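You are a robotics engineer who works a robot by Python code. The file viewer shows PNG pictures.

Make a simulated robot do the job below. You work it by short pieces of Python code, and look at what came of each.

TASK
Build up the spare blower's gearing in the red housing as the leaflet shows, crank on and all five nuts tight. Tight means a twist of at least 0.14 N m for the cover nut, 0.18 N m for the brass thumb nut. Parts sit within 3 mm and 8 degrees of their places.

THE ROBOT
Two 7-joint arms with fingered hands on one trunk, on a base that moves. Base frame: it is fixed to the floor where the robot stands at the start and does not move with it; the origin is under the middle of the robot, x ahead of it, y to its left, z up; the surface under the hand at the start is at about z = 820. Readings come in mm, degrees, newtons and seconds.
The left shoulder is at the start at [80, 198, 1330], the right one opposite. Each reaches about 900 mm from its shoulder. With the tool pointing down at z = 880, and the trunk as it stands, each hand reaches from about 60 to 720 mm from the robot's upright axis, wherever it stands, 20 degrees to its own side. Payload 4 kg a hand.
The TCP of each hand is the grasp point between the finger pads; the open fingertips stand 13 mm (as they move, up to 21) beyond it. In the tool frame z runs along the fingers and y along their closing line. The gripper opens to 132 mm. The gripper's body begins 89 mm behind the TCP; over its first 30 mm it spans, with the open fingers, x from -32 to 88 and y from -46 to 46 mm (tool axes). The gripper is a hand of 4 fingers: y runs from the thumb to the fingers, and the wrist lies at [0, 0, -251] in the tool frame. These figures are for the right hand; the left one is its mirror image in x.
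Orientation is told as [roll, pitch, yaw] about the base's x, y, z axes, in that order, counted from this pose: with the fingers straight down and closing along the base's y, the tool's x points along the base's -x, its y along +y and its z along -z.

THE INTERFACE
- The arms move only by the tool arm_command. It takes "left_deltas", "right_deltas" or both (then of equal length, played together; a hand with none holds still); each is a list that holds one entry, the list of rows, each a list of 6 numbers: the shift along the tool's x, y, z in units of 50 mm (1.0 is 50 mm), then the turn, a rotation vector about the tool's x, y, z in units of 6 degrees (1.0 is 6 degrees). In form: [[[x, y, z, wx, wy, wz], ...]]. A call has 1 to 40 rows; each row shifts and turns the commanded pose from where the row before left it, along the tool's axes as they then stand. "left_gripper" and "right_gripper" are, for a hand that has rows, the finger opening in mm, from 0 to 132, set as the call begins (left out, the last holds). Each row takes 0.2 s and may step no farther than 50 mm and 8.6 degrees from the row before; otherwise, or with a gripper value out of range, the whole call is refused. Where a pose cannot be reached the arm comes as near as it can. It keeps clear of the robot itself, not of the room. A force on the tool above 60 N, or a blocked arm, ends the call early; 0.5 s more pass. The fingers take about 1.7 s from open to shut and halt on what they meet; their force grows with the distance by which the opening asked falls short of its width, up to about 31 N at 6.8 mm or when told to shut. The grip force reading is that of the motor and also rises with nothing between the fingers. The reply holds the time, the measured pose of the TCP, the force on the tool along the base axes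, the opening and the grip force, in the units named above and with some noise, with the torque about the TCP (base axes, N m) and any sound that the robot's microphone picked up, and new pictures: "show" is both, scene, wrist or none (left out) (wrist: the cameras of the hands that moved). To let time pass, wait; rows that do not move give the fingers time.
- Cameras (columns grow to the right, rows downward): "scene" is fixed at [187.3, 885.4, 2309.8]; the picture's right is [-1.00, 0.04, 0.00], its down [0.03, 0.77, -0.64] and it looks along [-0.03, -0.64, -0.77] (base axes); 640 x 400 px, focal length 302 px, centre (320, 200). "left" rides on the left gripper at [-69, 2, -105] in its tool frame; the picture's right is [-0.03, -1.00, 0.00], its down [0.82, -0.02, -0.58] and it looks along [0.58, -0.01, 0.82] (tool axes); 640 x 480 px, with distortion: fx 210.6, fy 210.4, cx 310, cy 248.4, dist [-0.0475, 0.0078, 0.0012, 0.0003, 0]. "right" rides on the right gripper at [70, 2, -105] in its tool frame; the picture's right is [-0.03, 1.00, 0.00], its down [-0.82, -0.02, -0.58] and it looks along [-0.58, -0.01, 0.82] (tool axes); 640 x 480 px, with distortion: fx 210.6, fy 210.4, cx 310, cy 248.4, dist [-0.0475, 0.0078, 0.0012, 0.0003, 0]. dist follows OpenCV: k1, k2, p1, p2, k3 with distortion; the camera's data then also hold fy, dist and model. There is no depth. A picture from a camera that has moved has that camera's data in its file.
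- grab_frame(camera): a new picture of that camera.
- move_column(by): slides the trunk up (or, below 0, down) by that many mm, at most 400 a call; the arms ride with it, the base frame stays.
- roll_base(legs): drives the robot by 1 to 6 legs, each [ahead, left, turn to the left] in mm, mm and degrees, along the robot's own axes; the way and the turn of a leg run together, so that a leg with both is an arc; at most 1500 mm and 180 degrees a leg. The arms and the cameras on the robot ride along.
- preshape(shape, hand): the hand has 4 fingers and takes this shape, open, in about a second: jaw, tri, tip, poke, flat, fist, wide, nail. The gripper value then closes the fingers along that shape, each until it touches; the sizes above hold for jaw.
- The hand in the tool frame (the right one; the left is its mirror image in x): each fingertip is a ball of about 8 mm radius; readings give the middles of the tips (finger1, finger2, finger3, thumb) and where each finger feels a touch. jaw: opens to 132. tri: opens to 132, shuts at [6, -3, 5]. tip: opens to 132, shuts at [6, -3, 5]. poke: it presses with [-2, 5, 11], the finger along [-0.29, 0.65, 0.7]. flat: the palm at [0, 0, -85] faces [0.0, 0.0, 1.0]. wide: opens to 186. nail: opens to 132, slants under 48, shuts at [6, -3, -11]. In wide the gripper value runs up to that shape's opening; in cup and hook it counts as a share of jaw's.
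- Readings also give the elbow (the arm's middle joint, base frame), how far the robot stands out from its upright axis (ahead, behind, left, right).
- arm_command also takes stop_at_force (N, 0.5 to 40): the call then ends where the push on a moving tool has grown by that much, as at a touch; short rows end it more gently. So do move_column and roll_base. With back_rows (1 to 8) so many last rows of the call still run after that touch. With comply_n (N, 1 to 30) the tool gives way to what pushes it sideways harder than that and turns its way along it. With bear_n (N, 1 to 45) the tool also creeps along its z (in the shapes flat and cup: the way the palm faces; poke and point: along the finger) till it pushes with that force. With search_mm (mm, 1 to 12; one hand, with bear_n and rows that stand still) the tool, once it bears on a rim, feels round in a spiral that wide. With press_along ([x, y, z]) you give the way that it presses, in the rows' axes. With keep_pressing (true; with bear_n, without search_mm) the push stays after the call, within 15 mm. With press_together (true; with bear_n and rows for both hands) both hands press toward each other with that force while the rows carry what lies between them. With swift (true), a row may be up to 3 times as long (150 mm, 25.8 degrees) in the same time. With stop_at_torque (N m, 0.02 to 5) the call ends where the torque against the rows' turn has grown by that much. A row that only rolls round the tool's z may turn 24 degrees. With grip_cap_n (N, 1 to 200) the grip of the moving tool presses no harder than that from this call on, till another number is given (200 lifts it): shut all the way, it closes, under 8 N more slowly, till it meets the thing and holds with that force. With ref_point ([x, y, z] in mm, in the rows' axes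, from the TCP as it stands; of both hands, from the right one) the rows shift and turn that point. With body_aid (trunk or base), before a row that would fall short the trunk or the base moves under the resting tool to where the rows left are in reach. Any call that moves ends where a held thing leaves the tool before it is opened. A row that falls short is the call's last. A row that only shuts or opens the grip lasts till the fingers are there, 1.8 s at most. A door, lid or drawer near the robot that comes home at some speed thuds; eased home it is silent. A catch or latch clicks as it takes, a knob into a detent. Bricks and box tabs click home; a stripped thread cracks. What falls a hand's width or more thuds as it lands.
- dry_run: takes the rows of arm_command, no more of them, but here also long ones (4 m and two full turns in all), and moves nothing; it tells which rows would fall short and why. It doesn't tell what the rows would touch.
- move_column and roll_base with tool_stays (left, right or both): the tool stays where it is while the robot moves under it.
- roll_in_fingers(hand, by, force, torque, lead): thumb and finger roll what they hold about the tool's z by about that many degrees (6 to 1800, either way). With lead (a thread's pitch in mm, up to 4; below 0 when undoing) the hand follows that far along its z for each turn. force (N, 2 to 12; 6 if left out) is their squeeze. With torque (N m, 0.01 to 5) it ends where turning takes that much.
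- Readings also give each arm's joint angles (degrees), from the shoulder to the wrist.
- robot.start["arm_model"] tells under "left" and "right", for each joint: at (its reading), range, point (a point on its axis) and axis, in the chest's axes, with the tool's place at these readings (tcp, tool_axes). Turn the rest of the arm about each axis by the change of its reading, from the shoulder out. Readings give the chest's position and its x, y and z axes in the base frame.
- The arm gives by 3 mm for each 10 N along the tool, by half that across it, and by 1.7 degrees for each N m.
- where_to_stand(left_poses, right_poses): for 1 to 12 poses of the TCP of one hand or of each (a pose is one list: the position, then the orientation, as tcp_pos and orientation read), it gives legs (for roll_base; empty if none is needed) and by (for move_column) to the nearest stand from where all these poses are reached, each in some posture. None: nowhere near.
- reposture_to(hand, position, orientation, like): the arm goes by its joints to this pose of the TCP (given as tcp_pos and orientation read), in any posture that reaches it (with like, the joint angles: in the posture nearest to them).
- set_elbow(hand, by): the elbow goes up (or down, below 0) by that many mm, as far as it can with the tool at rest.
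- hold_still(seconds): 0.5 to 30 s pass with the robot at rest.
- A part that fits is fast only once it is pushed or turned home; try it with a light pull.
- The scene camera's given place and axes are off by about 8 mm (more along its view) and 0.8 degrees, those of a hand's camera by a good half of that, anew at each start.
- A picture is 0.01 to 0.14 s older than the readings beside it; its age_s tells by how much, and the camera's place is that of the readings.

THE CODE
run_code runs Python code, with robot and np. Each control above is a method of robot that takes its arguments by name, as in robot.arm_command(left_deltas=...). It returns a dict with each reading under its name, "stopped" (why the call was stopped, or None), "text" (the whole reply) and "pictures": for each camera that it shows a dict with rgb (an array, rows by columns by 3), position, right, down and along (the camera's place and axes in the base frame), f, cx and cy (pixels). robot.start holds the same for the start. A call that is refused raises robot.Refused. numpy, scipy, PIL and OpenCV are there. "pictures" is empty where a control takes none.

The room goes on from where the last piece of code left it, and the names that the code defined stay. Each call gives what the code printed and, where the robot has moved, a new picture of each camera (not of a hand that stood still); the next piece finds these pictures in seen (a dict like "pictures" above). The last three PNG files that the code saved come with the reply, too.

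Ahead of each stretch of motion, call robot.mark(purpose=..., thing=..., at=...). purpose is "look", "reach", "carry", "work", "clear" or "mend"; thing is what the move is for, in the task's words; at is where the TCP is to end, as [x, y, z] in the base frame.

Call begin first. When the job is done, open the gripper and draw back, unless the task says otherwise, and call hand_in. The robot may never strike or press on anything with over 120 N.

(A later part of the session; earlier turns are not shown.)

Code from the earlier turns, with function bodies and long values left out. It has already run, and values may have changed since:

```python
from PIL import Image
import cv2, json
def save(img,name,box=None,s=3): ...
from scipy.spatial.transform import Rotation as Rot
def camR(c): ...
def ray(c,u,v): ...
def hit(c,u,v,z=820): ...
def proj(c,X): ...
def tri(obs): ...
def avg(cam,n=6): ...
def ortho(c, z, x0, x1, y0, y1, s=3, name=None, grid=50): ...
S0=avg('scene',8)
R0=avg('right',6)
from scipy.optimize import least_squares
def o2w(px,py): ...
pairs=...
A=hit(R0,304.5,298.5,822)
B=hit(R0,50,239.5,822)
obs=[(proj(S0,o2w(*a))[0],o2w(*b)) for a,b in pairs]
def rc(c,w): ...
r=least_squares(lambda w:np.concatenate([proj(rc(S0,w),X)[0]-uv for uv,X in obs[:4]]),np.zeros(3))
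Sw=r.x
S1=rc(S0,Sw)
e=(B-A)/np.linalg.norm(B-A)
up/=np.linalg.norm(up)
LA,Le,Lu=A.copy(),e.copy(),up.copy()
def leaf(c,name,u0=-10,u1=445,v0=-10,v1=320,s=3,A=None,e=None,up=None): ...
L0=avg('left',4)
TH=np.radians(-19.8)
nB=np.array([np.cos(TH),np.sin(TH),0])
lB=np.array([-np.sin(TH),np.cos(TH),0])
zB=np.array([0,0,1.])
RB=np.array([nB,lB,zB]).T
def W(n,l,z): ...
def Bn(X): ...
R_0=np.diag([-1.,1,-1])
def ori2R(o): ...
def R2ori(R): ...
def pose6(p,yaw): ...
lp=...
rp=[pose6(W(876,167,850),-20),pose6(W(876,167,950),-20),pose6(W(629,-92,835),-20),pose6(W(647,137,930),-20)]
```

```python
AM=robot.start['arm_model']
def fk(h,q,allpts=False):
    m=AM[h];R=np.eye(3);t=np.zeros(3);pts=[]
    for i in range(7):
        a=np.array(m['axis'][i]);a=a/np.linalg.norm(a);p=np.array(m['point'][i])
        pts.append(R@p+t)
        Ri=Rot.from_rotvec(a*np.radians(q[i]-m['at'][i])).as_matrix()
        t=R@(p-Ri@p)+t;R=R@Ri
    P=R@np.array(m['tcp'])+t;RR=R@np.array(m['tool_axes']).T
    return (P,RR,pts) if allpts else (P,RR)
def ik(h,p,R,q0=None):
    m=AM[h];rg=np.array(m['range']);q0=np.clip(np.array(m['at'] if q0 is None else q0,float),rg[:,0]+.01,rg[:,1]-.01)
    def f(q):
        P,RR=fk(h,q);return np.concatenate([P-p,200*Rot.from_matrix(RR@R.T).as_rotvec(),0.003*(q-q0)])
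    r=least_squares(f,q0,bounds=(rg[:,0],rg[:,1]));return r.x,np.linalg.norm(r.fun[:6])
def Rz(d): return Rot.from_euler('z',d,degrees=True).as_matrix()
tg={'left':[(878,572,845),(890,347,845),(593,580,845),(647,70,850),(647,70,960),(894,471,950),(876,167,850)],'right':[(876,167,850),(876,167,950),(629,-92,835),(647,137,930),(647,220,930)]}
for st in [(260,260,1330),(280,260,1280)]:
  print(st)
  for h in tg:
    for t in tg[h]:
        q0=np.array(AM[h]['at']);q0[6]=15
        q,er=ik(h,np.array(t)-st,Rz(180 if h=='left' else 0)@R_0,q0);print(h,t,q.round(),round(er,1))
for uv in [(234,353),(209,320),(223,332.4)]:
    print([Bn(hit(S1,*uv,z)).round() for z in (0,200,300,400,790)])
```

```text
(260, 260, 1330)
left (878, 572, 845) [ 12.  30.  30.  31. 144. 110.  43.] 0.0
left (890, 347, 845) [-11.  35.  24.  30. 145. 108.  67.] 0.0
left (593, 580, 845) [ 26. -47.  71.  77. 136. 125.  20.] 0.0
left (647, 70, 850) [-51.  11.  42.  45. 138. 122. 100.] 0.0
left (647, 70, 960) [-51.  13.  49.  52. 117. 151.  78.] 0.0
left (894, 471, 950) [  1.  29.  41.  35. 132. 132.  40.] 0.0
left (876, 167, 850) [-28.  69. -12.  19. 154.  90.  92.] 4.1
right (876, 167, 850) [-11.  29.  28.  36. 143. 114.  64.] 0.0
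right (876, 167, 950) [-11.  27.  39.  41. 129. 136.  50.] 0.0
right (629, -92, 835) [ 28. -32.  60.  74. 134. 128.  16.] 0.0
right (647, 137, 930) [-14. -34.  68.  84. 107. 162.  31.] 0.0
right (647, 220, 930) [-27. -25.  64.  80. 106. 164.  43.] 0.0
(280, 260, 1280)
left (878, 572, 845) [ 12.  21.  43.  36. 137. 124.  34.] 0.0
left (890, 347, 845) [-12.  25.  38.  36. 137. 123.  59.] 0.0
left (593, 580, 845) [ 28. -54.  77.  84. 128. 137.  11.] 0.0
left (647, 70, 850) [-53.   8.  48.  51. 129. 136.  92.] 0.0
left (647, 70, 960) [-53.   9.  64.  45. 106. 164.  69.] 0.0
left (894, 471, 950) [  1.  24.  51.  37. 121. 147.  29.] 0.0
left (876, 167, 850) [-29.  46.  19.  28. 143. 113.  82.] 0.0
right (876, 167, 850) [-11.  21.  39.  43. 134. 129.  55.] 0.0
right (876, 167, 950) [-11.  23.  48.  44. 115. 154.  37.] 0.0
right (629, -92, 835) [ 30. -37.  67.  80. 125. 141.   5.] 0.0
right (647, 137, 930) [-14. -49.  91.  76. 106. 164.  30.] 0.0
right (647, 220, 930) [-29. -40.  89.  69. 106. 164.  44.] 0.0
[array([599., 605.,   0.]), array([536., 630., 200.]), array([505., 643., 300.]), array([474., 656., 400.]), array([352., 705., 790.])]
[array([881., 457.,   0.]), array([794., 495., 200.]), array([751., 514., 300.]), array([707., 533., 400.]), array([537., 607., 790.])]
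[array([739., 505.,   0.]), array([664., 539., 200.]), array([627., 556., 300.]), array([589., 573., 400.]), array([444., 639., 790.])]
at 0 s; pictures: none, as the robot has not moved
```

```python
tgt=W(265,260,0);th=-19.8
ab=Rz(-th/2)@(tgt-np.array([0.4,1.5,0]))/np.sinc(np.radians(th/2)/np.pi);print(tgt,ab)
robot.mark(purpose='reach',thing="blower's gearing parts on the bench",at=list(map(float,W(265+412,260+203,987))))
r=robot.roll_base(legs=[[float(ab[0]),float(ab[1]),th]]);print(r['text'])
last=r
```

```text
[337.41 154.86   0.  ] [307.15 210.06   0.  ]
t: 3.0
left_tcp_pos: [793.1, 209.3, 985.6]
left_orientation: [0.0, 0.1, -19.6]
left_wrist_force: [-0.2, 0.4, 0.3]
left_ft_torque: [-0.05, 0.02, 0.02]
left_width: 131.8
left_finger_force: 0.0
left_shape: jaw
left_fingertips: [[-18.0, 74.4, 4.9], [17.9, 74.3, 4.5], [17.4, -74.1, 4.8], [-17.9, -74.2, 5.0]]
left_joint angles: [0.9, -42.6, 95.2, 64.2, 109.9, 159.4, -161.0]
left_elbow: [517.6, 301.2, 1131.9]
right_tcp_pos: [722.2, -208.8, 986.9]
right_orientation: [0.0, 0.0, -19.5]
right_wrist_force: [1.0, 0.7, -0.5]
right_ft_torque: [-0.01, 0.02, 0.01]
right_width: 131.9
right_finger_force: 0.0
right_shape: jaw
right_fingertips: [[18.3, 74.2, 5.4], [-17.6, 74.2, 4.5], [-18.1, -74.3, 5.1], [17.8, -74.2, 4.5]]
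right_joint angles: [2.3, -17.2, 81.0, 54.3, 105.7, 164.0, 13.4]
right_elbow: [458.4, -101.4, 1128.1]
trunk travel left (down, up): [-739.0, 101.0]
robot x, y, heading: [332.8, 155.0, -19.4]
stands out: [539.0, 275.0, 286.0, 296.0]
chest position: [339.8, 155.8, 1330.5]
chest axes: [[0.942, -0.3356, -0.0021], [0.3356, 0.942, -0.0002], [0.002, -0.0005, 1.0]]
at 3 s; pictures: scene, right, left
```

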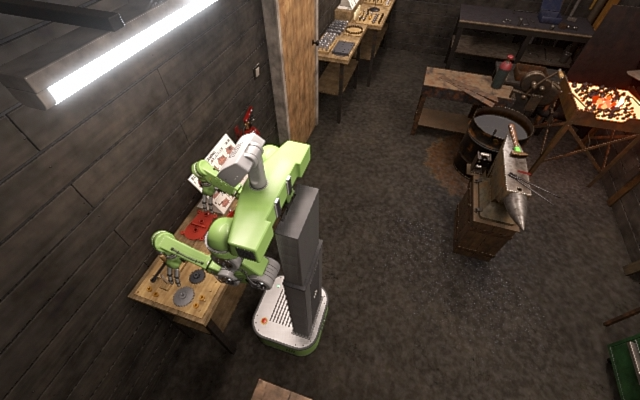

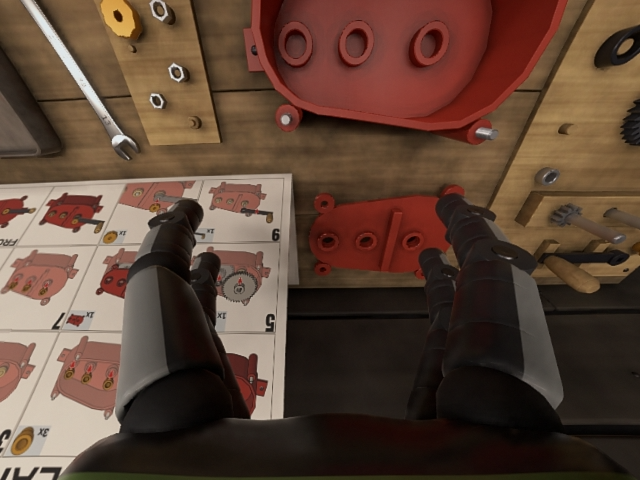

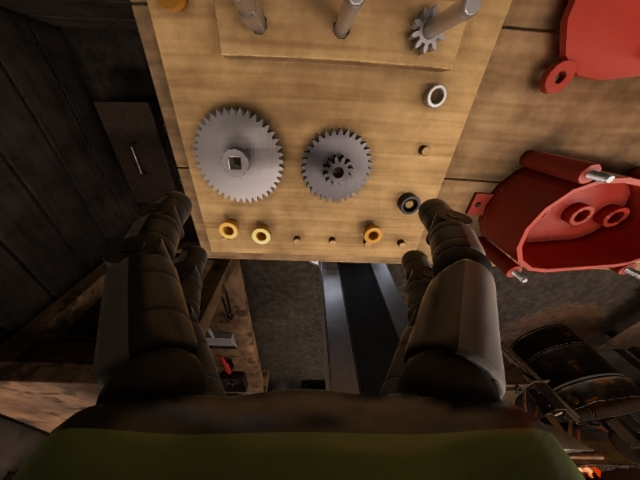

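```python
def toB(c):
    c=dict(c)
    for k in('position','right','down','along'): c[k]=RB.T@np.array(c[k],float)
    return c
R1=toB(avg('right',5));L1=toB(avg('left',5));R0b=toB(R0);S1b=toB(S1)
save(L1['rgb'],'a.png',(130,0,520,280),3.5)
save(R1['rgb'],'b.png',(220,0,640,300),3.3)
lA,le,lu=Bn(LA),Bn(Le),Bn(Lu)
leaf(R1,'c.png',A=lA,e=le,up=lu);
print(R1['position'],L1['position'],lA,le,lu)
```

```text
[ 681.88   50.89 1092.9 ] [ 744.97  468.12 1092.  ] [758.89  28.14 822.  ] [-0. -1.  0.] [0.49 0.   0.87]
at 3 s; pictures: a.png, b.png, c.png
```

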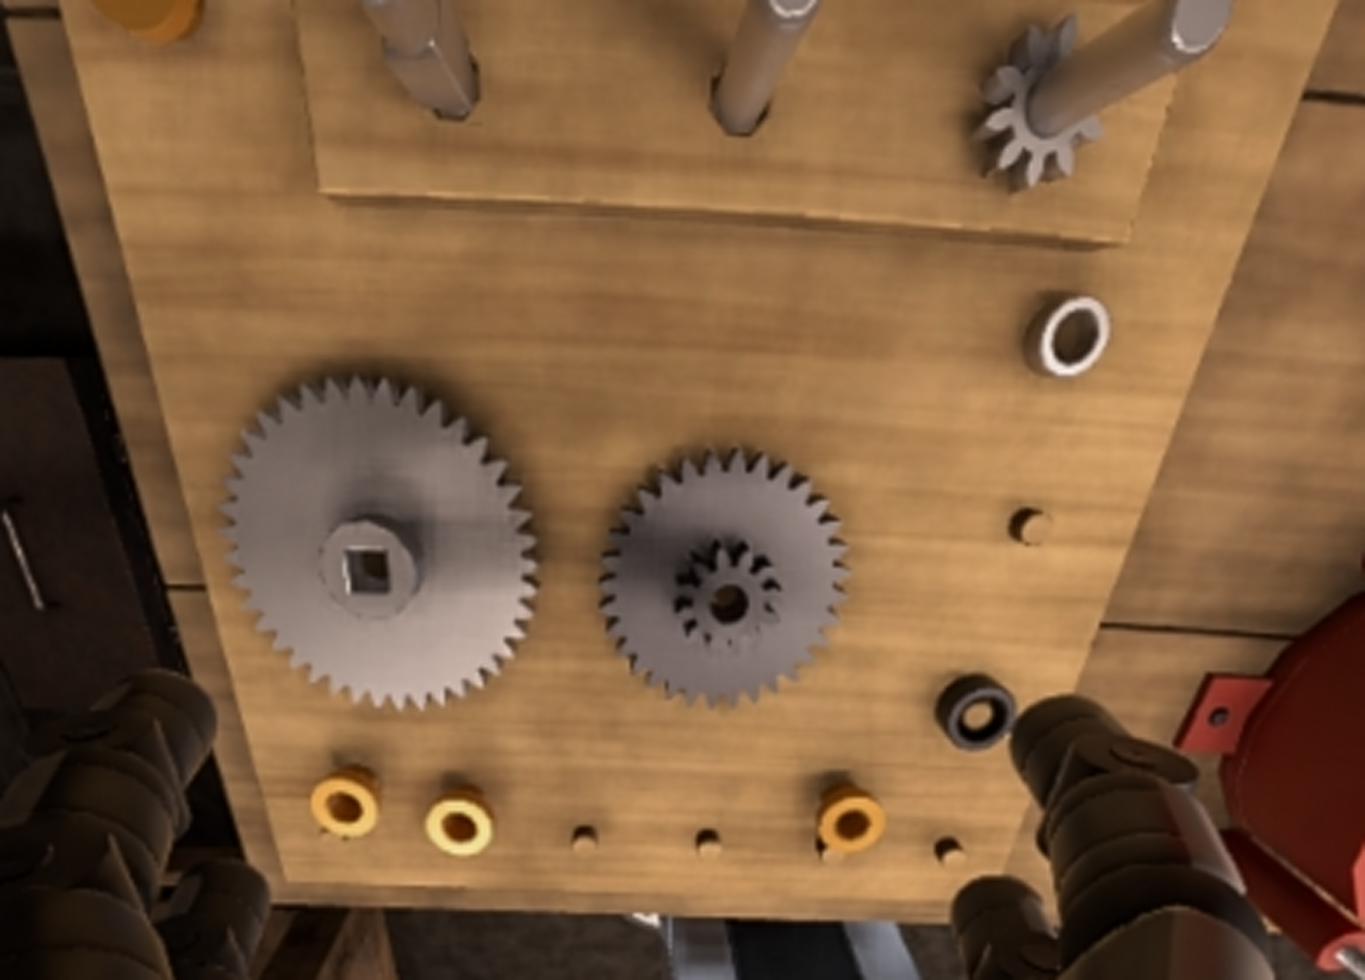

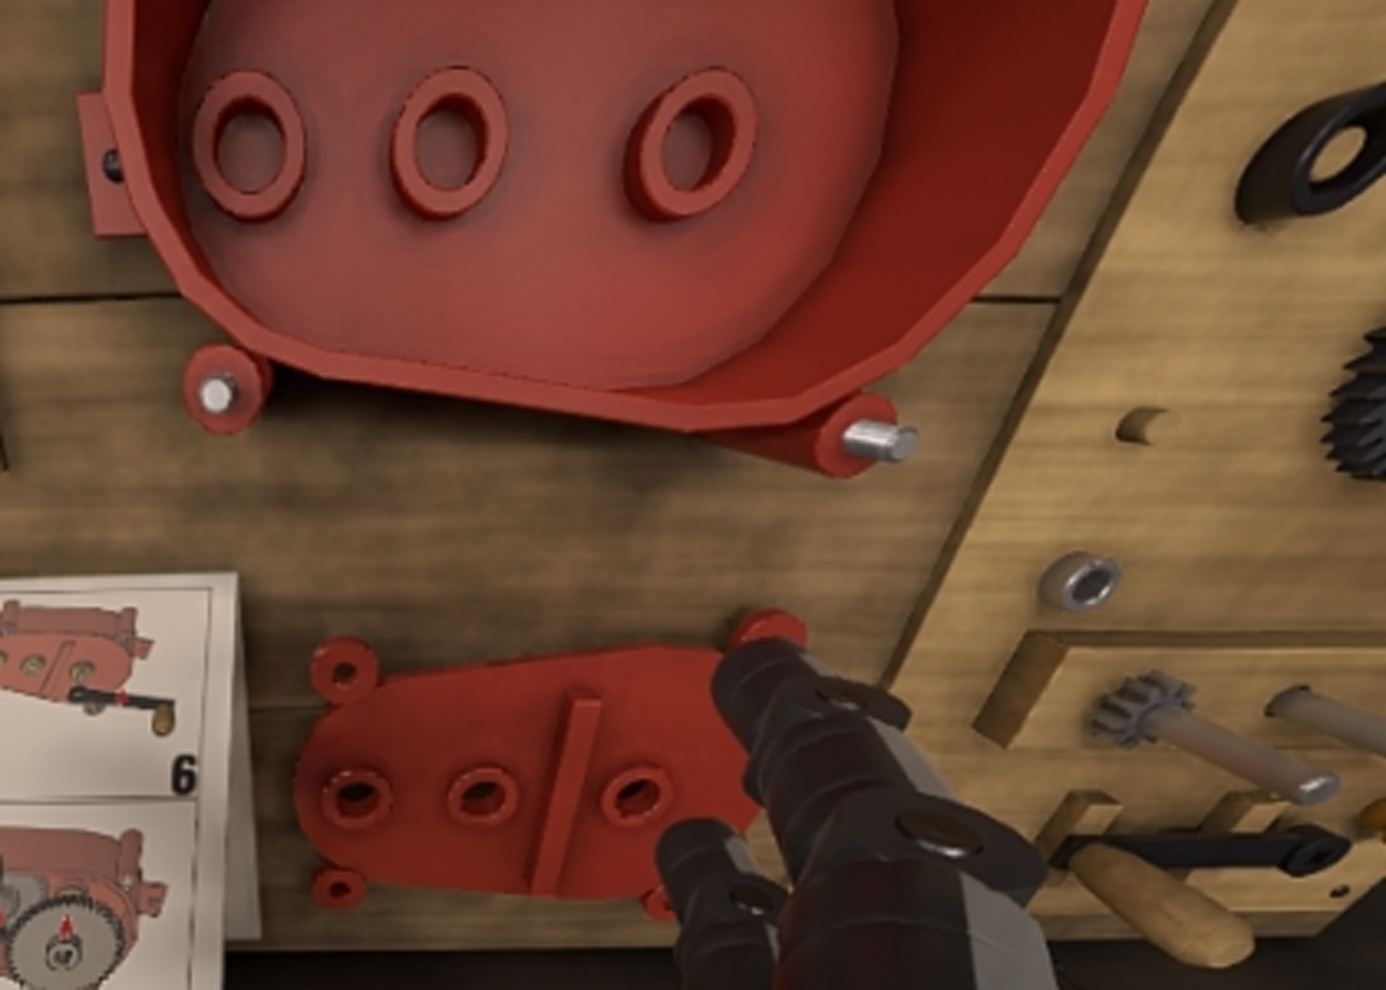

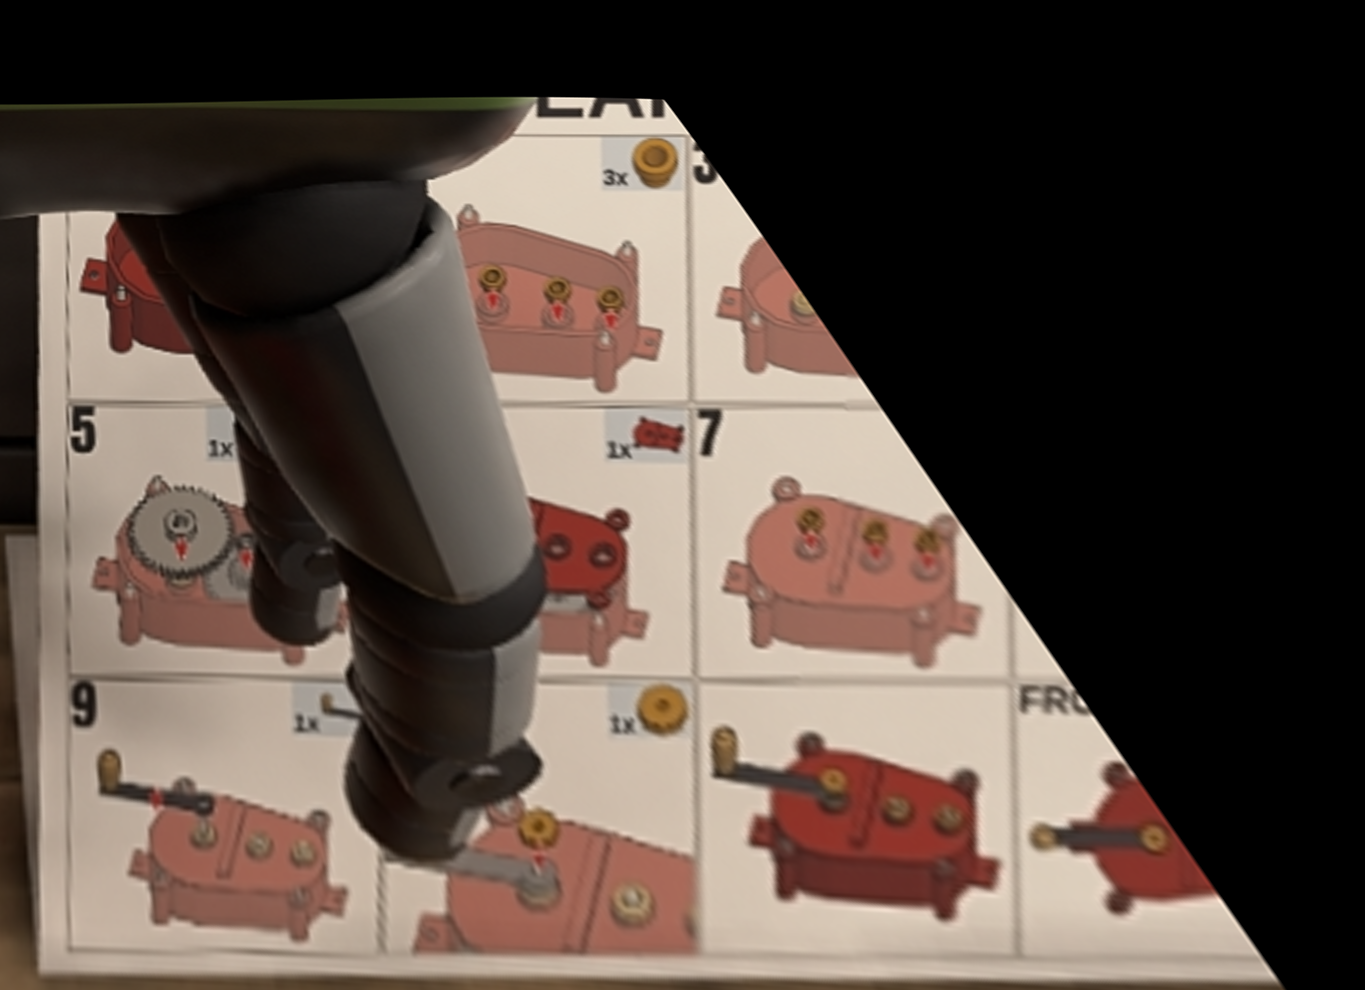

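```python
from scipy.spatial.transform import Slerp
ST={}
def upd(r):
    for k,v in r.items():
        if k not in('text','pictures'): ST[k]=v
    return r
upd(last)
def cur(h): return RB.T@np.array(ST[h+'_tcp_pos']), RB.T@ori2R(ST[h+'_orientation'])
def RT(yaw=0,pitch=0,roll=0):
    # tool orientation in bench axes; pitch>0 points the fingers away from the robot
    return Rot.from_euler('y',-pitch,degrees=True).as_matrix()@Rot.from_euler('x',roll,degrees=True).as_matrix()@Rz(yaw)@R_0
def yawof(R): return Rot.from_matrix(R@R_0.T).as_euler('xyz',degrees=True)
def dense(p0,R0_,wps,blend=25):
    Ps=[np.array(p0,float)];Rs=[R0_]
    for w in wps:
        Ps.append(np.array(w[0],float));Rs.append(Rs[-1] if len(w)<2 or w[1] is None else w[1])
    n=len(Ps);sl=Slerp(np.arange(n),Rot.from_matrix(np.array(Rs)))
    # polyline in (xyz, s) with rounded corners
    Q=[np.append(Ps[i],i) for i in range(n)];out=[Q[0]]
    for i in range(1,n-1):
        d0=np.linalg.norm(Ps[i]-Ps[i-1]);d1=np.linalg.norm(Ps[i+1]-Ps[i])
        bl=wps[i-1][2] if len(wps[i-1])>2 else blend
        a=Q[i]+(Q[i-1]-Q[i])*min(.5,bl/max(d0,1e-6));b=Q[i]+(Q[i+1]-Q[i])*min(.5,bl/max(d1,1e-6))
        out+=list(np.linspace(out[-1],a,40)[1:])
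        out+=[(1-t)**2*a+2*t*(1-t)*Q[i]+t*t*b for t in np.linspace(0,1,20)[1:]]
    out+=list(np.linspace(out[-1],Q[-1],40)[1:])
    return np.array(out),sl
def plan(h,wps,step=42,rstep=7.8,blend=25,n=None,start=None,ease=True):
    p0,R0_=cur(h) if start is None else start
    Q,sl=dense(p0,R0_,wps,blend);smax=Q[-1,3]
    RR=sl(np.clip(Q[:,3],0,smax))
    dp=np.linalg.norm(np.diff(Q[:,:3],axis=0),axis=1)/step;dr=np.degrees((RR[:-1].inv()*RR[1:]).magnitude())/rstep
    c=np.concatenate([[0],np.cumsum(np.maximum(np.maximum(dp,dr),1e-9))]);T=c[-1]
    if n is None: n=max(1,int(np.ceil(T+(1.0 if ease and T>1 else 0))))
    w=np.ones(n)
    if ease and n>2: w[0]=.55;w[-1]=.45
    cs=np.cumsum(w)/w.sum()*T
    Qi=np.array([np.interp(cs,c,Q[:,k]) for k in range(4)]).T
    poses=[(q[:3],sl(min(q[3],smax)).as_matrix()) for q in Qi]
    return torows(p0,R0_,poses),poses
def torows(p,R,poses):
    rows=[]
    for p1,R1_ in poses:
        rows.append(list(map(float,np.concatenate([R.T@(p1-p)/50,np.degrees(Rot.from_matrix(R.T@R1_).as_rotvec())/6]))));p,R=p1,R1_
    return rows
def rep(r,hs=('left','right')):
    s='t %.1f stopped %s'%(r.get('t',0),r.get('stopped'))
    for h in hs:
        if h+'_tcp_pos' in r:
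            p,R=cur(h)
            s+='\n %s p %s ori %s F %s T %s w %.1f gf %.1f q %s'%(h,p.round(1),yawof(R).round(1),Bn(r[h+'_wrist_force']).round(1),Bn(r[h+'_ft_torque']).round(2),r[h+'_width'],r[h+'_finger_force'],np.round(r[h+'_joint angles']).astype(int))
    known=('t:','left_tcp','left_ori','left_wrist_force:','left_ft','left_width','left_finger_f','left_shape','left_fingertips','left_joint','left_elbow','right_tcp','right_ori','right_wrist_force:','right_ft','right_width','right_finger_f','right_shape','right_fingertips','right_joint','right_elbow','trunk travel','robot x','stands out','chest')
    ex=[l for l in r['text'].split('\n') if not l.startswith(known)]
    if ex: s+='\n | '+'\n | '.join(ex)
    print(s)
def go(h,wps,grip=None,step=42,rstep=7.8,blend=25,still=0,quiet=False,start=None,ease=True,**kw):
    rows,_=plan(h,wps,step,rstep,blend,start=start,ease=ease);rows+=[[0.]*6]*still
    a={h+'_deltas':[rows]}
    if grip is not None: a[h+'_gripper']=float(grip)
    r=upd(robot.arm_command(**a,**kw))
    if not quiet: rep(r,(h,))
    return r
def dry(h,wps,**kw):
    rows,_=plan(h,wps,**kw);t=robot.dry_run(**{h+'_deltas':[rows]})['text'];print(len(rows),'rows:',t)
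def mark(purpose,thing,at): robot.mark(purpose=purpose,thing=thing,at=[float(x) for x in W(*at)])
CAM={}
for h,c in(('right',R1),('left',L1)):
    p,R=cur(h);CAM[h]=(R.T@(c['position']-p),R.T@camR(c));print(CAM[h])
def simcam(h,p,R):
    c=dict(R1 if h=='right' else L1);c['position']=np.array(p)+R@CAM[h][0];M=R@CAM[h][1];c['right'],c['down'],c['along']=M.T;return c
ln=np.cross(le,lu);ln*=-np.sign(ln[0])
Rv=RT(0,24);cp=lA+245*le+328*lu+190*ln;pv=cp-Rv@CAM['right'][0];print(cp,pv,(pv-lA)@ln,(pv-lA)@lu)
c=simcam('right',pv,Rv)
for u,v in[(10,100),(110,185),(215,275),(420,275),(420,100),(350,275),(110,275)]: print(u,v,proj(c,lA+u*le+v*lu))
p,R=cur('right')
wv=[((p[0]-5,p[1]-60,1085),RT(0,8),60),(pv,Rv)]
dry('right',wv)
print(min((q-lA)@ln for q,_ in plan('right',wv)[1]))
```

```text
(array([  68.34,    3.06, -106.  ]), array([[-0.03, -0.82, -0.58],
       [ 1.  , -0.02, -0.02],
       [ 0.  , -0.58,  0.82]]))
(array([ -69.48,    2.3 , -106.52]), array([[-0.03,  0.82,  0.58],
       [-1.  , -0.02, -0.01],
       [ 0.  , -0.58,  0.82]]))
[ 753.39 -216.8  1201.02] [ 858.94 -219.87 1131.98] 64.17566771417272 319.30212532982557
10 100 [[546.57  18.29]]
110 185 [[452.25 100.66]]
215 275 [[345.23 195.28]]
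420 275 [[129.35 202.79]]
420 100 [[135.74  33.2 ]]
350 275 [[199.64 199.78]]
110 275 [[458.71 193.51]]
10 rows: right hand would fall short: row 3 (row 3: joint 3, 6 at its end (1 is at the shoulder); short by 29.0 mm and 2.0 degrees; another posture of the arm reaches the last pose; with body_aid the robot looks for a place from which the rows are in reach)
right fingertips at the last pose, as now bent (base frame): [[743.0, -422.0, 1121.0], [774.0, -434.0, 1135.0], [724.0, -573.0, 1135.0], [693.0, -562.0, 1121.0]]
64.17566771417272
at 3 s; pictures: scene
```

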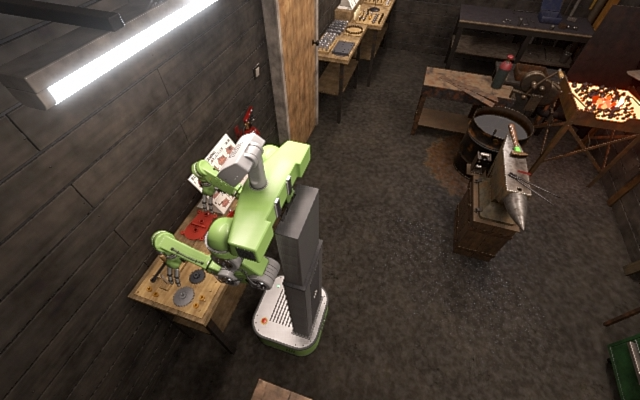

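```python
cp=lA+245*le+338*lu+190*ln;pv=cp-Rv@CAM['right'][0]
wv=[((p[0]+10,p[1]-70,1040),RT(0,17),60),(pv,Rv)]
dry('right',wv)
print(pv,min((q-lA)@ln for q,_ in plan('right',wv)[1]))
```

```text
9 rows: every row is in reach
right fingertips at the last pose, as now bent (base frame): [[748.0, -424.0, 1130.0], [779.0, -435.0, 1144.0], [728.0, -574.0, 1144.0], [697.0, -563.0, 1130.0]]
[ 863.82 -219.86 1140.7 ] 64.1756677141726
at 3 s; pictures: scene
```

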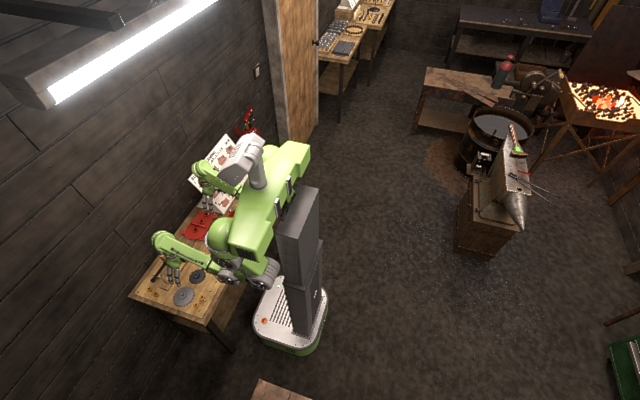

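```python
mark('look','leaflet',pv)
r=go('right',wv)
R2=toB(avg('right',6))
leaf(R2,'a.png',A=lA,e=le,up=lu,v0=70,v1=310,s=3.2)
leaf(R2,'b.png',A=lA,e=le,up=lu,u0=200,u1=440,v0=170,v1=290,s=6)
leaf(R2,'c.png',A=lA,e=le,up=lu,u0=0,u1=220,v0=85,v1=200,s=6);
```

```text
t 5.9 stopped None
 right p [ 862.9 -220.3 1141.6] ori [  0.2 -23.8  -0.2] F [0.9 0.4 0.2] T [0.06 0.01 0.02] w 131.9 gf 0.1 q [ 34  26  61  43 139 141   8]
 | right joints allow a turn about the tool's z of: [180.0, -190.0]
at 6 s; pictures: scene, right, a.png, b.png, c.png
```

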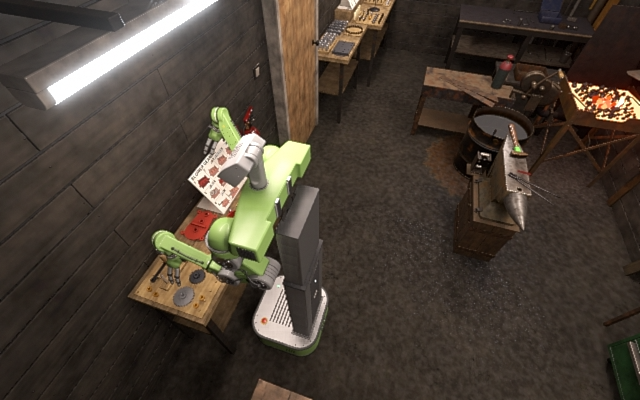

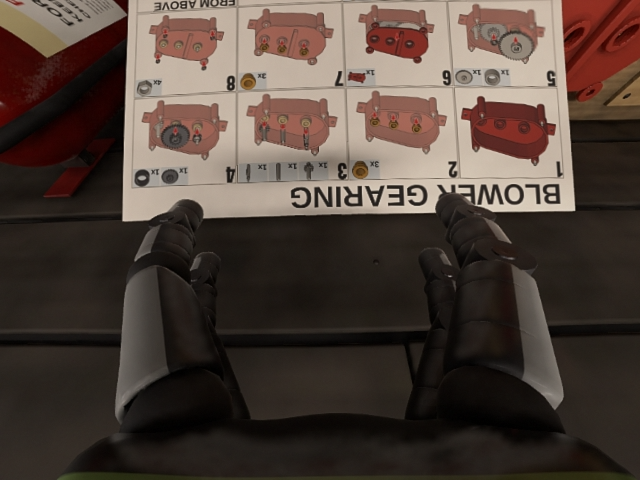

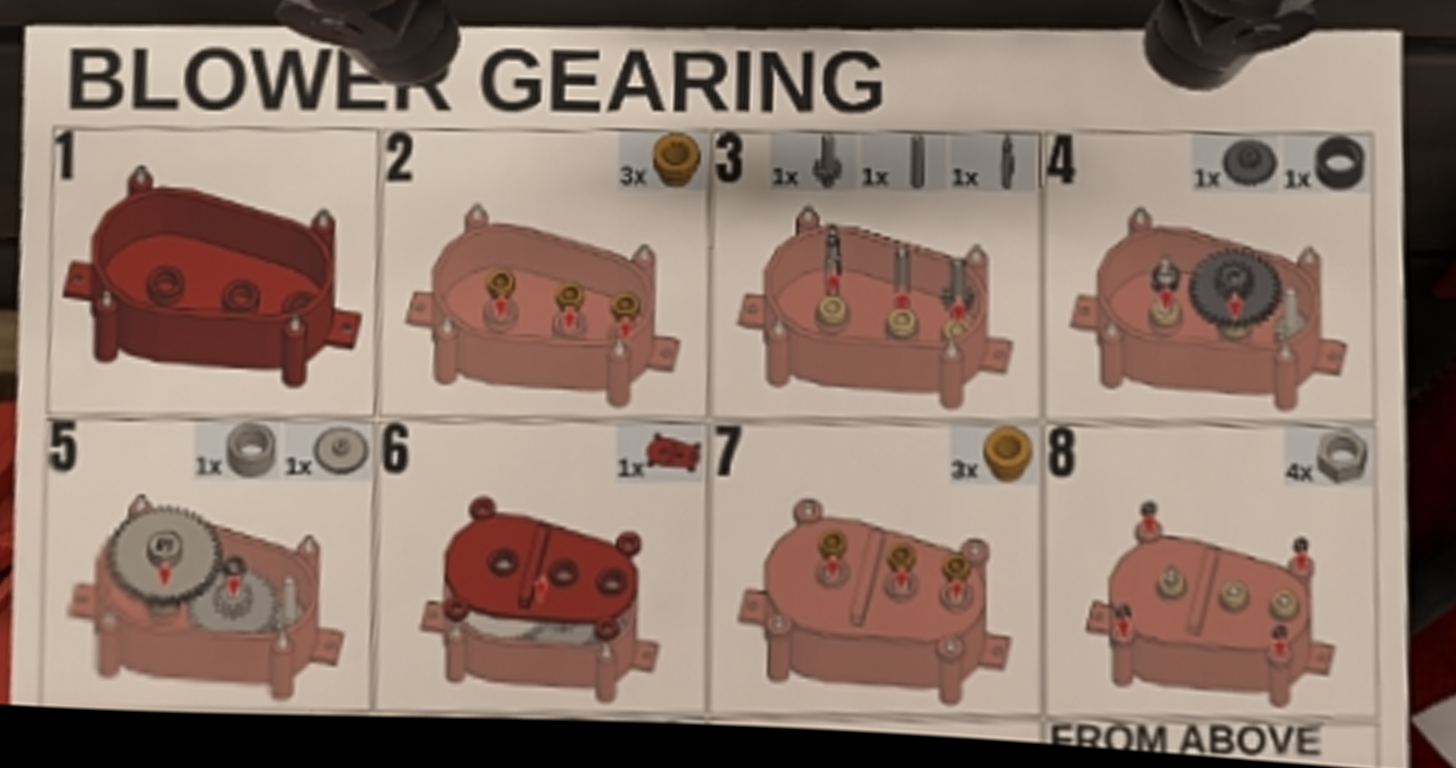

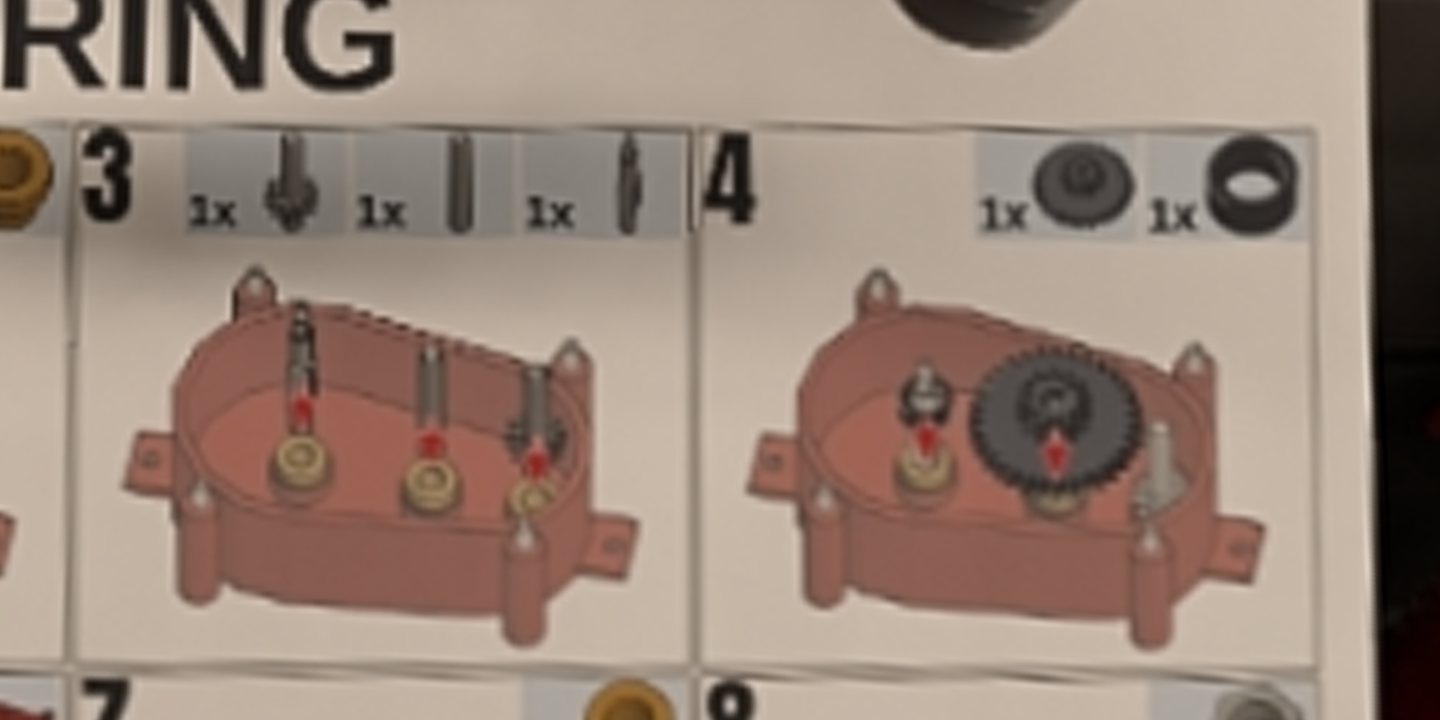

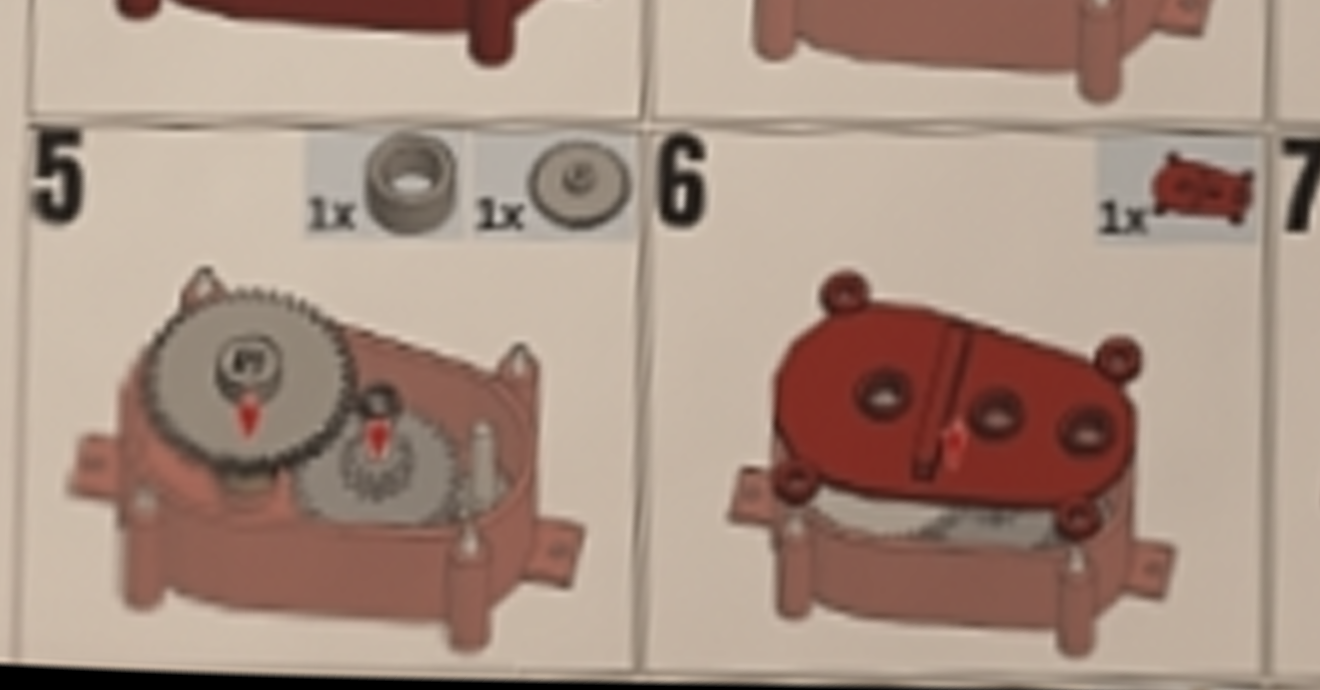

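```python
R2=toB(avg('right',16))
a=leaf(R2,None,A=lA,e=le,up=lu,u0=180,u1=215,v0=250,v1=280,s=16)
b=leaf(R2,None,A=lA,e=le,up=lu,u0=283,u1=318,v0=158,v1=188,s=16)
c=leaf(R1,None,A=lA,e=le,up=lu,u0=190,u1=225,v0=250,v1=280,s=16)
d=leaf(R0b,None,A=lA,e=le,up=lu,u0=288,u1=323,v0=160,v1=190,s=16)
Image.fromarray(np.vstack([np.hstack([a,b]),np.hstack([c,d])])).save('a.png')
L1=toB(avg('left',10))
def crops(c,lst,name,half=22,s=9,cols=3):
    ims=[]
    for it in lst:
        cc,(u,v)=(c,it) if c is not None else it
        M=np.array([[1/s,0,u-half+0.5/s],[0,1/s,v-half+0.5/s]])
        im=cv2.warpAffine(cc['rgb'],M,(int(2*half*s),int(2*half*s)),flags=cv2.INTER_CUBIC|cv2.WARP_INVERSE_MAP)
        for k in range(int(np.ceil((u-half)/10)*10),int(u+half),10):
            x=int((k-u+half)*s);cv2.line(im,(x,0),(x,8),(0,255,255));cv2.putText(im,str(k),(x-12,20),0,.38,(0,255,255))
        for k in range(int(np.ceil((v-half)/10)*10),int(v+half),10):
            y=int((k-v+half)*s);cv2.line(im,(0,y),(8,y),(0,255,255));cv2.putText(im,str(k),(9,y+4),0,.38,(0,255,255))
        ims.append(im)
    while len(ims)%cols: ims.append(ims[0]*0)
    Image.fromarray(np.vstack([np.hstack(ims[i:i+cols]) for i in range(0,len(ims),cols)])).save(name)
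crops(None,[(L1,(228,230)),(L1,(261,235)),(L1,(373,234)),(R0b,(585,303)),(R0b,(415,363)),(L1,(173,10))],'b.png')
```

```text
at 6 s; pictures: a.png, b.png
```

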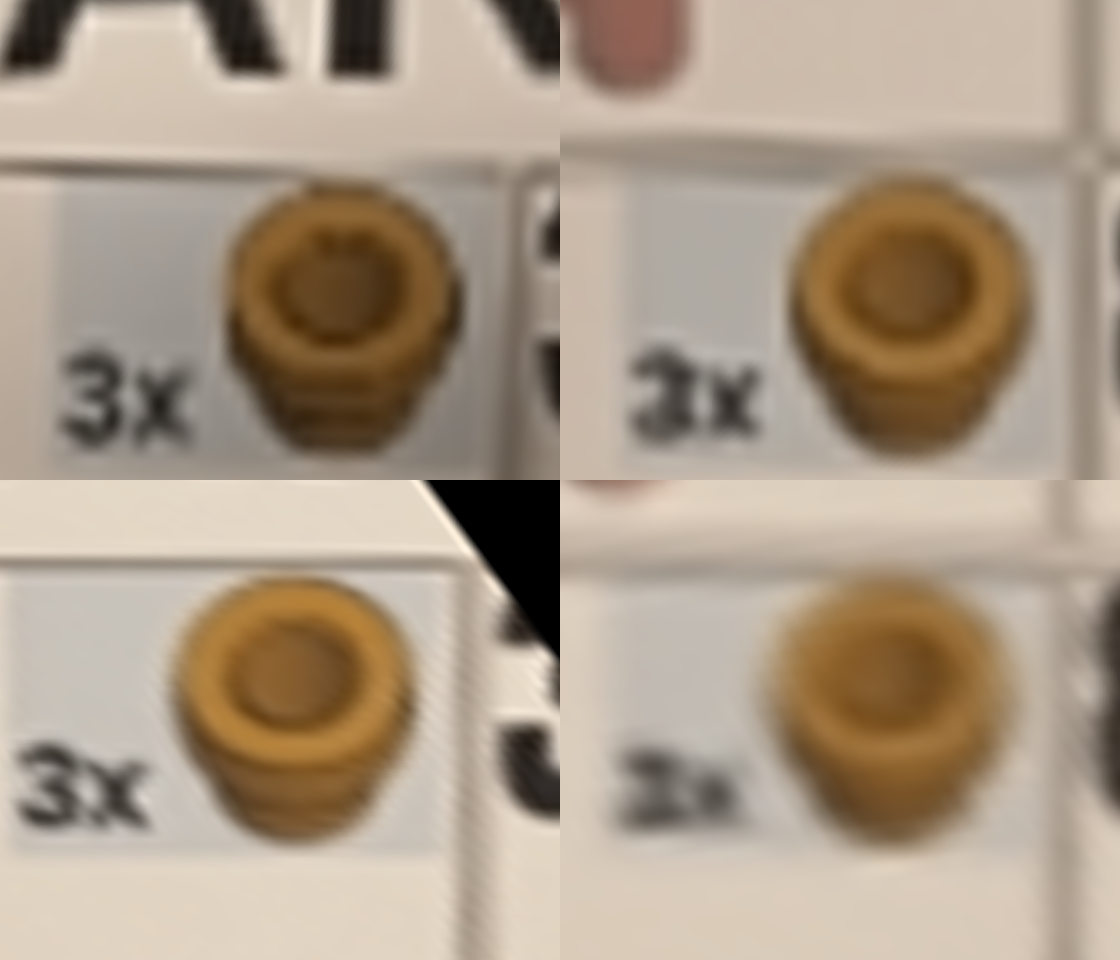

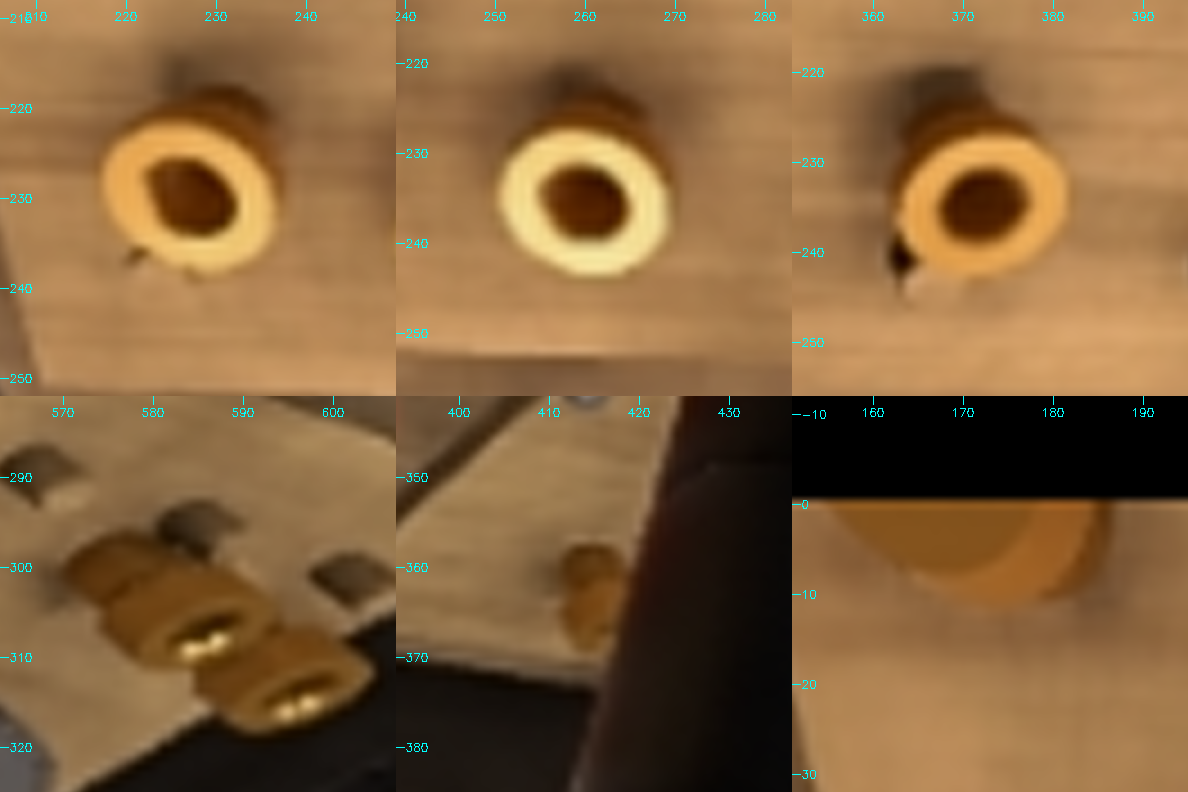

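```python
ps=np.array([robot.grab_frame(camera='left')['pictures']['left']['position'] for i in range(8)]);print(ps.mean(0),ps.std(0))
r=robot.grab_frame(camera='left');print(r.keys())
F={'studFR':[(R0b,320.5,317),(R1,285.7,119.7)],'studFL':[(R0b,414,340.5),(R1,494.5,134),(L1,610,178)],
'postFR':[(R0b,320.2,307),(R1,287,118)],'postFL':[(R0b,410,331),(R1,479,132)],
'bossR':[(R0b,366.8,268),(R1,295.7,43.5)],'bossM':[(R0b,402.7,277.5),(R1,356.3,42.7),(L1,616,215)],'bossL':[(R1,431.7,42.7),(L1,582,214.5)],
'covR':[(R0b,311.7,338.2),(R1,327.5,241.5)],'covM':[(R0b,336,342.5),(R1,366.8,241)],'covL':[(R0b,364,347.5),(R1,413,240.3)],
'earNR':[(R0b,318.7,320.3),(R1,324.3,203.5)],'earFR':[(R0b,301.7,349),(R1,322.3,269.5)],
'tabR':[(R0b,310.5,246),(R1,254.5,50)],'spS':[(R1,550,176),(L1,436.7,96)],'peg':[(R1,570,129),(L1,425.5,151)],
'bushA':[(R0b,597,314),(L1,227,229.7)],'bushB':[(R0b,585.7,307),(L1,260,235.3)],'pinTop':[(R1,618.5,238),(L1,473,5)],
'boardNR':[(R0b,266.5,275),(R1,221,142)],'leafA':[(R0b,304.5,298.5),(R1,292,174)]}
for k,o in F.items():
    X,e_=tri(o);print(k,X.round(1),e_)
crops(None,[(R1,(287,119)),(R1,(485,133)),(R0b,(355,255)),(R0b,(320,312)),(L1,(600,177)),(L1,(518,276))],'a.png')
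```

```text
[ 857.7  185.5 1093.1] [0. 0. 0.]
dict_keys(['stopped', 'text', 'taken', 'pictures'])
studFR [691.7  32.2 910.2] [array([ 0.1, -0. ]), array([-0.1,  0.1])]
studFL [702.4 193.8 911.4] [array([1. , 0.4]), array([-2.1, -0. ]), array([ 0.4, -0.5])]
postFR [691.2  31.9 893.4] [array([-0.2,  0. ]), array([ 0.3, -0.2])]
postFL [703.3 194.2 893.6] [array([0.6, 0.2]), array([-1.3,  0.4])]
bossR [628.9  56.9 873. ] [array([-15. ,   2.9]), array([ 21. , -22.4])]
bossM [635.8 104.  877.5] [array([-22.4,   6.6]), array([ 23.9, -12.1]), array([-16.9,  11.8])]
bossL [647.5 142.6 879.9] [array([-2.8,  7.4]), array([-2.2,  3.5])]
covR [844.8  71.4 845.8] [array([ 0.1, -0. ]), array([-0.2,  0.1])]
covM [845.9 126.7 844.8] [array([ 0.2, -0. ]), array([-0.3,  0.1])]
covL [845.5 192.6 845.3] [array([0.1, 0. ]), array([-0.1,  0. ])]
earNR [789.5  66.7 841. ] [array([-0.1,  0. ]), array([ 0.2, -0.1])]
earFR [899.3  65.5 841.9] [array([-0.2,  0.1]), array([ 0.2, -0.2])]
tabR [636.5  -0.8 828.4] [array([-0.1,  0. ]), array([ 0.2, -0.1])]
spS [755.3 341.3 843.7] [array([ 0.1, -0.1]), array([ 0. , -0.1])]
peg [704.3 334.7 841.2] [array([ 0.5, -0.5]), array([ 0.2, -0.5])]
bushA [598.3 573.3 852. ] [array([-1.6, -0.1]), array([-0.6,  1.3])]
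bushB [590.9 529.7 851.5] [array([-1.2, -0.1]), array([-0.5,  1. ])]
pinTop [797.5 371.8 917.6] [array([ 0.4, -0.6]), array([ 1. , -1.8])]
boardNR [715.8 -52.4 828.7] [array([-0.,  0.]), array([ 0., -0.])]
leafA [755.7  26.8 825.2] [array([-0.2,  0.1]), array([ 0.3, -0.2])]
at 6 s; pictures: a.png
```

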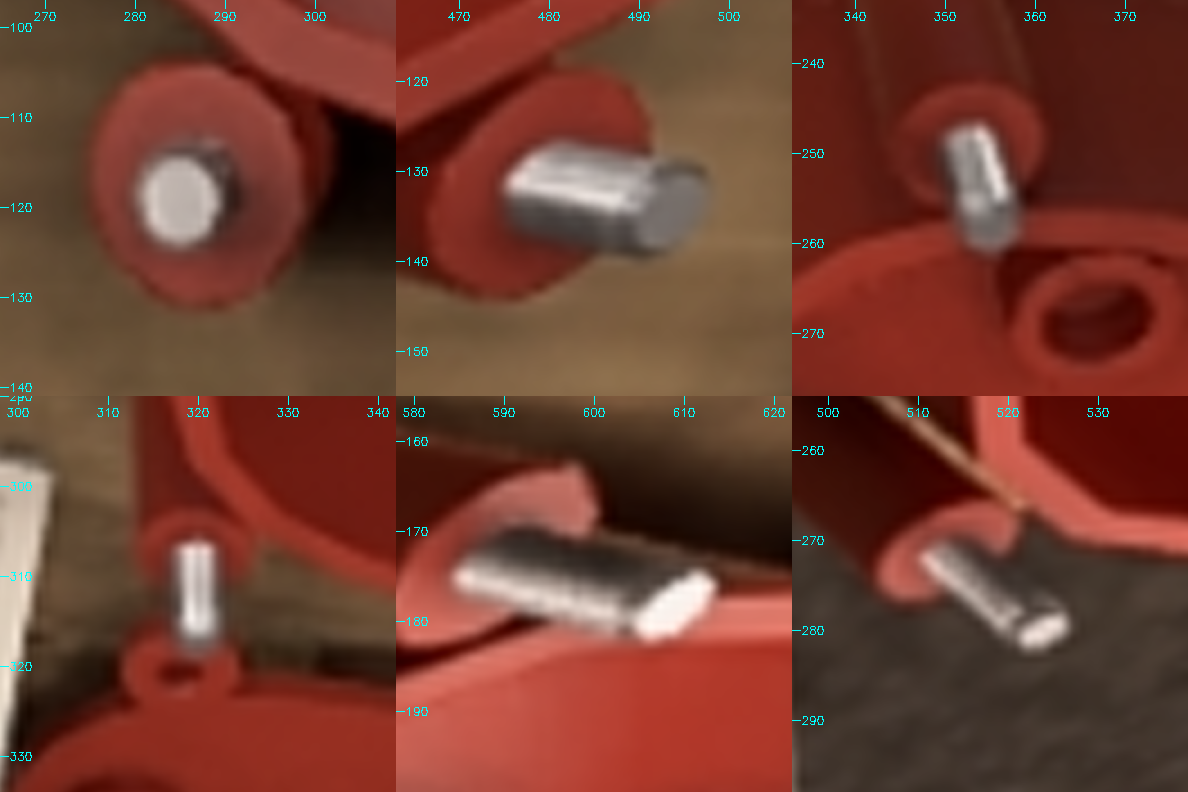

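```python
F={'bossM':[(R0b,366.8,268),(R1,356.3,42.7),(L1,582,214.5)],'bossL':[(R0b,402.7,277.5),(R1,431.7,42.7)],'bossR':[(R1,295.7,43.5),(L1,616,215)],'studNL':[(L1,523.7,280.3),(S1b,235.0,237.8)],'bushC':[(L1,372.3,234.7),(S1b,216.8,270.2)]}
for k,o in F.items():
    X,e_=tri(o);print(k,X.round(1),e_)
print(hit(L1,372.3,234.7,852),hit(L1,523.7,280.3,911),hit(R0b,355,258.5,911))
mark('reach','brass bush',(590,375,850))
r=upd(robot.preshape(shape='tri',hand='left'));rep(r,('left',));print(r['left_fingertips'])
```

```text
bossM [637.1  91.6 845.4] [array([0.3, 0. ]), array([-0.6,  0.5]), array([-0.1,  0.1])]
bossL [637.4 157.6 844.9] [array([0.8, 0.1]), array([-1.5,  0.8])]
bossR [636.8  39.  843.7] [array([-0.1,  1.4]), array([-0.5,  0.6])]
studNL [574.7 200.3 910.7] [array([-4.3, -0.2]), array([-0.2, -0.7])]
bushC [600.3 380.5 854.5] [array([-1.5, -0.3]), array([ 0.1, -0.4])]
[598.36 377.49 852.  ] [574.81 194.89 911.  ] [582.76  32.54 911.  ]
t 6.8 stopped None
 left p [674.8 464.7 986.7] ori [0.1 0.1 0.2] F [ 0.3 -0.3 -0.8] T [-0.    0.03  0.01] w 131.8 gf 0.0 q [   1  -43   96   64  110  160 -161]
[[-18.0, 74.4, 4.9], [17.9, 74.3, 4.5], [17.4, -74.1, 4.8], [-17.9, -74.2, 5.0]]
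at 7 s; pictures: scene
```

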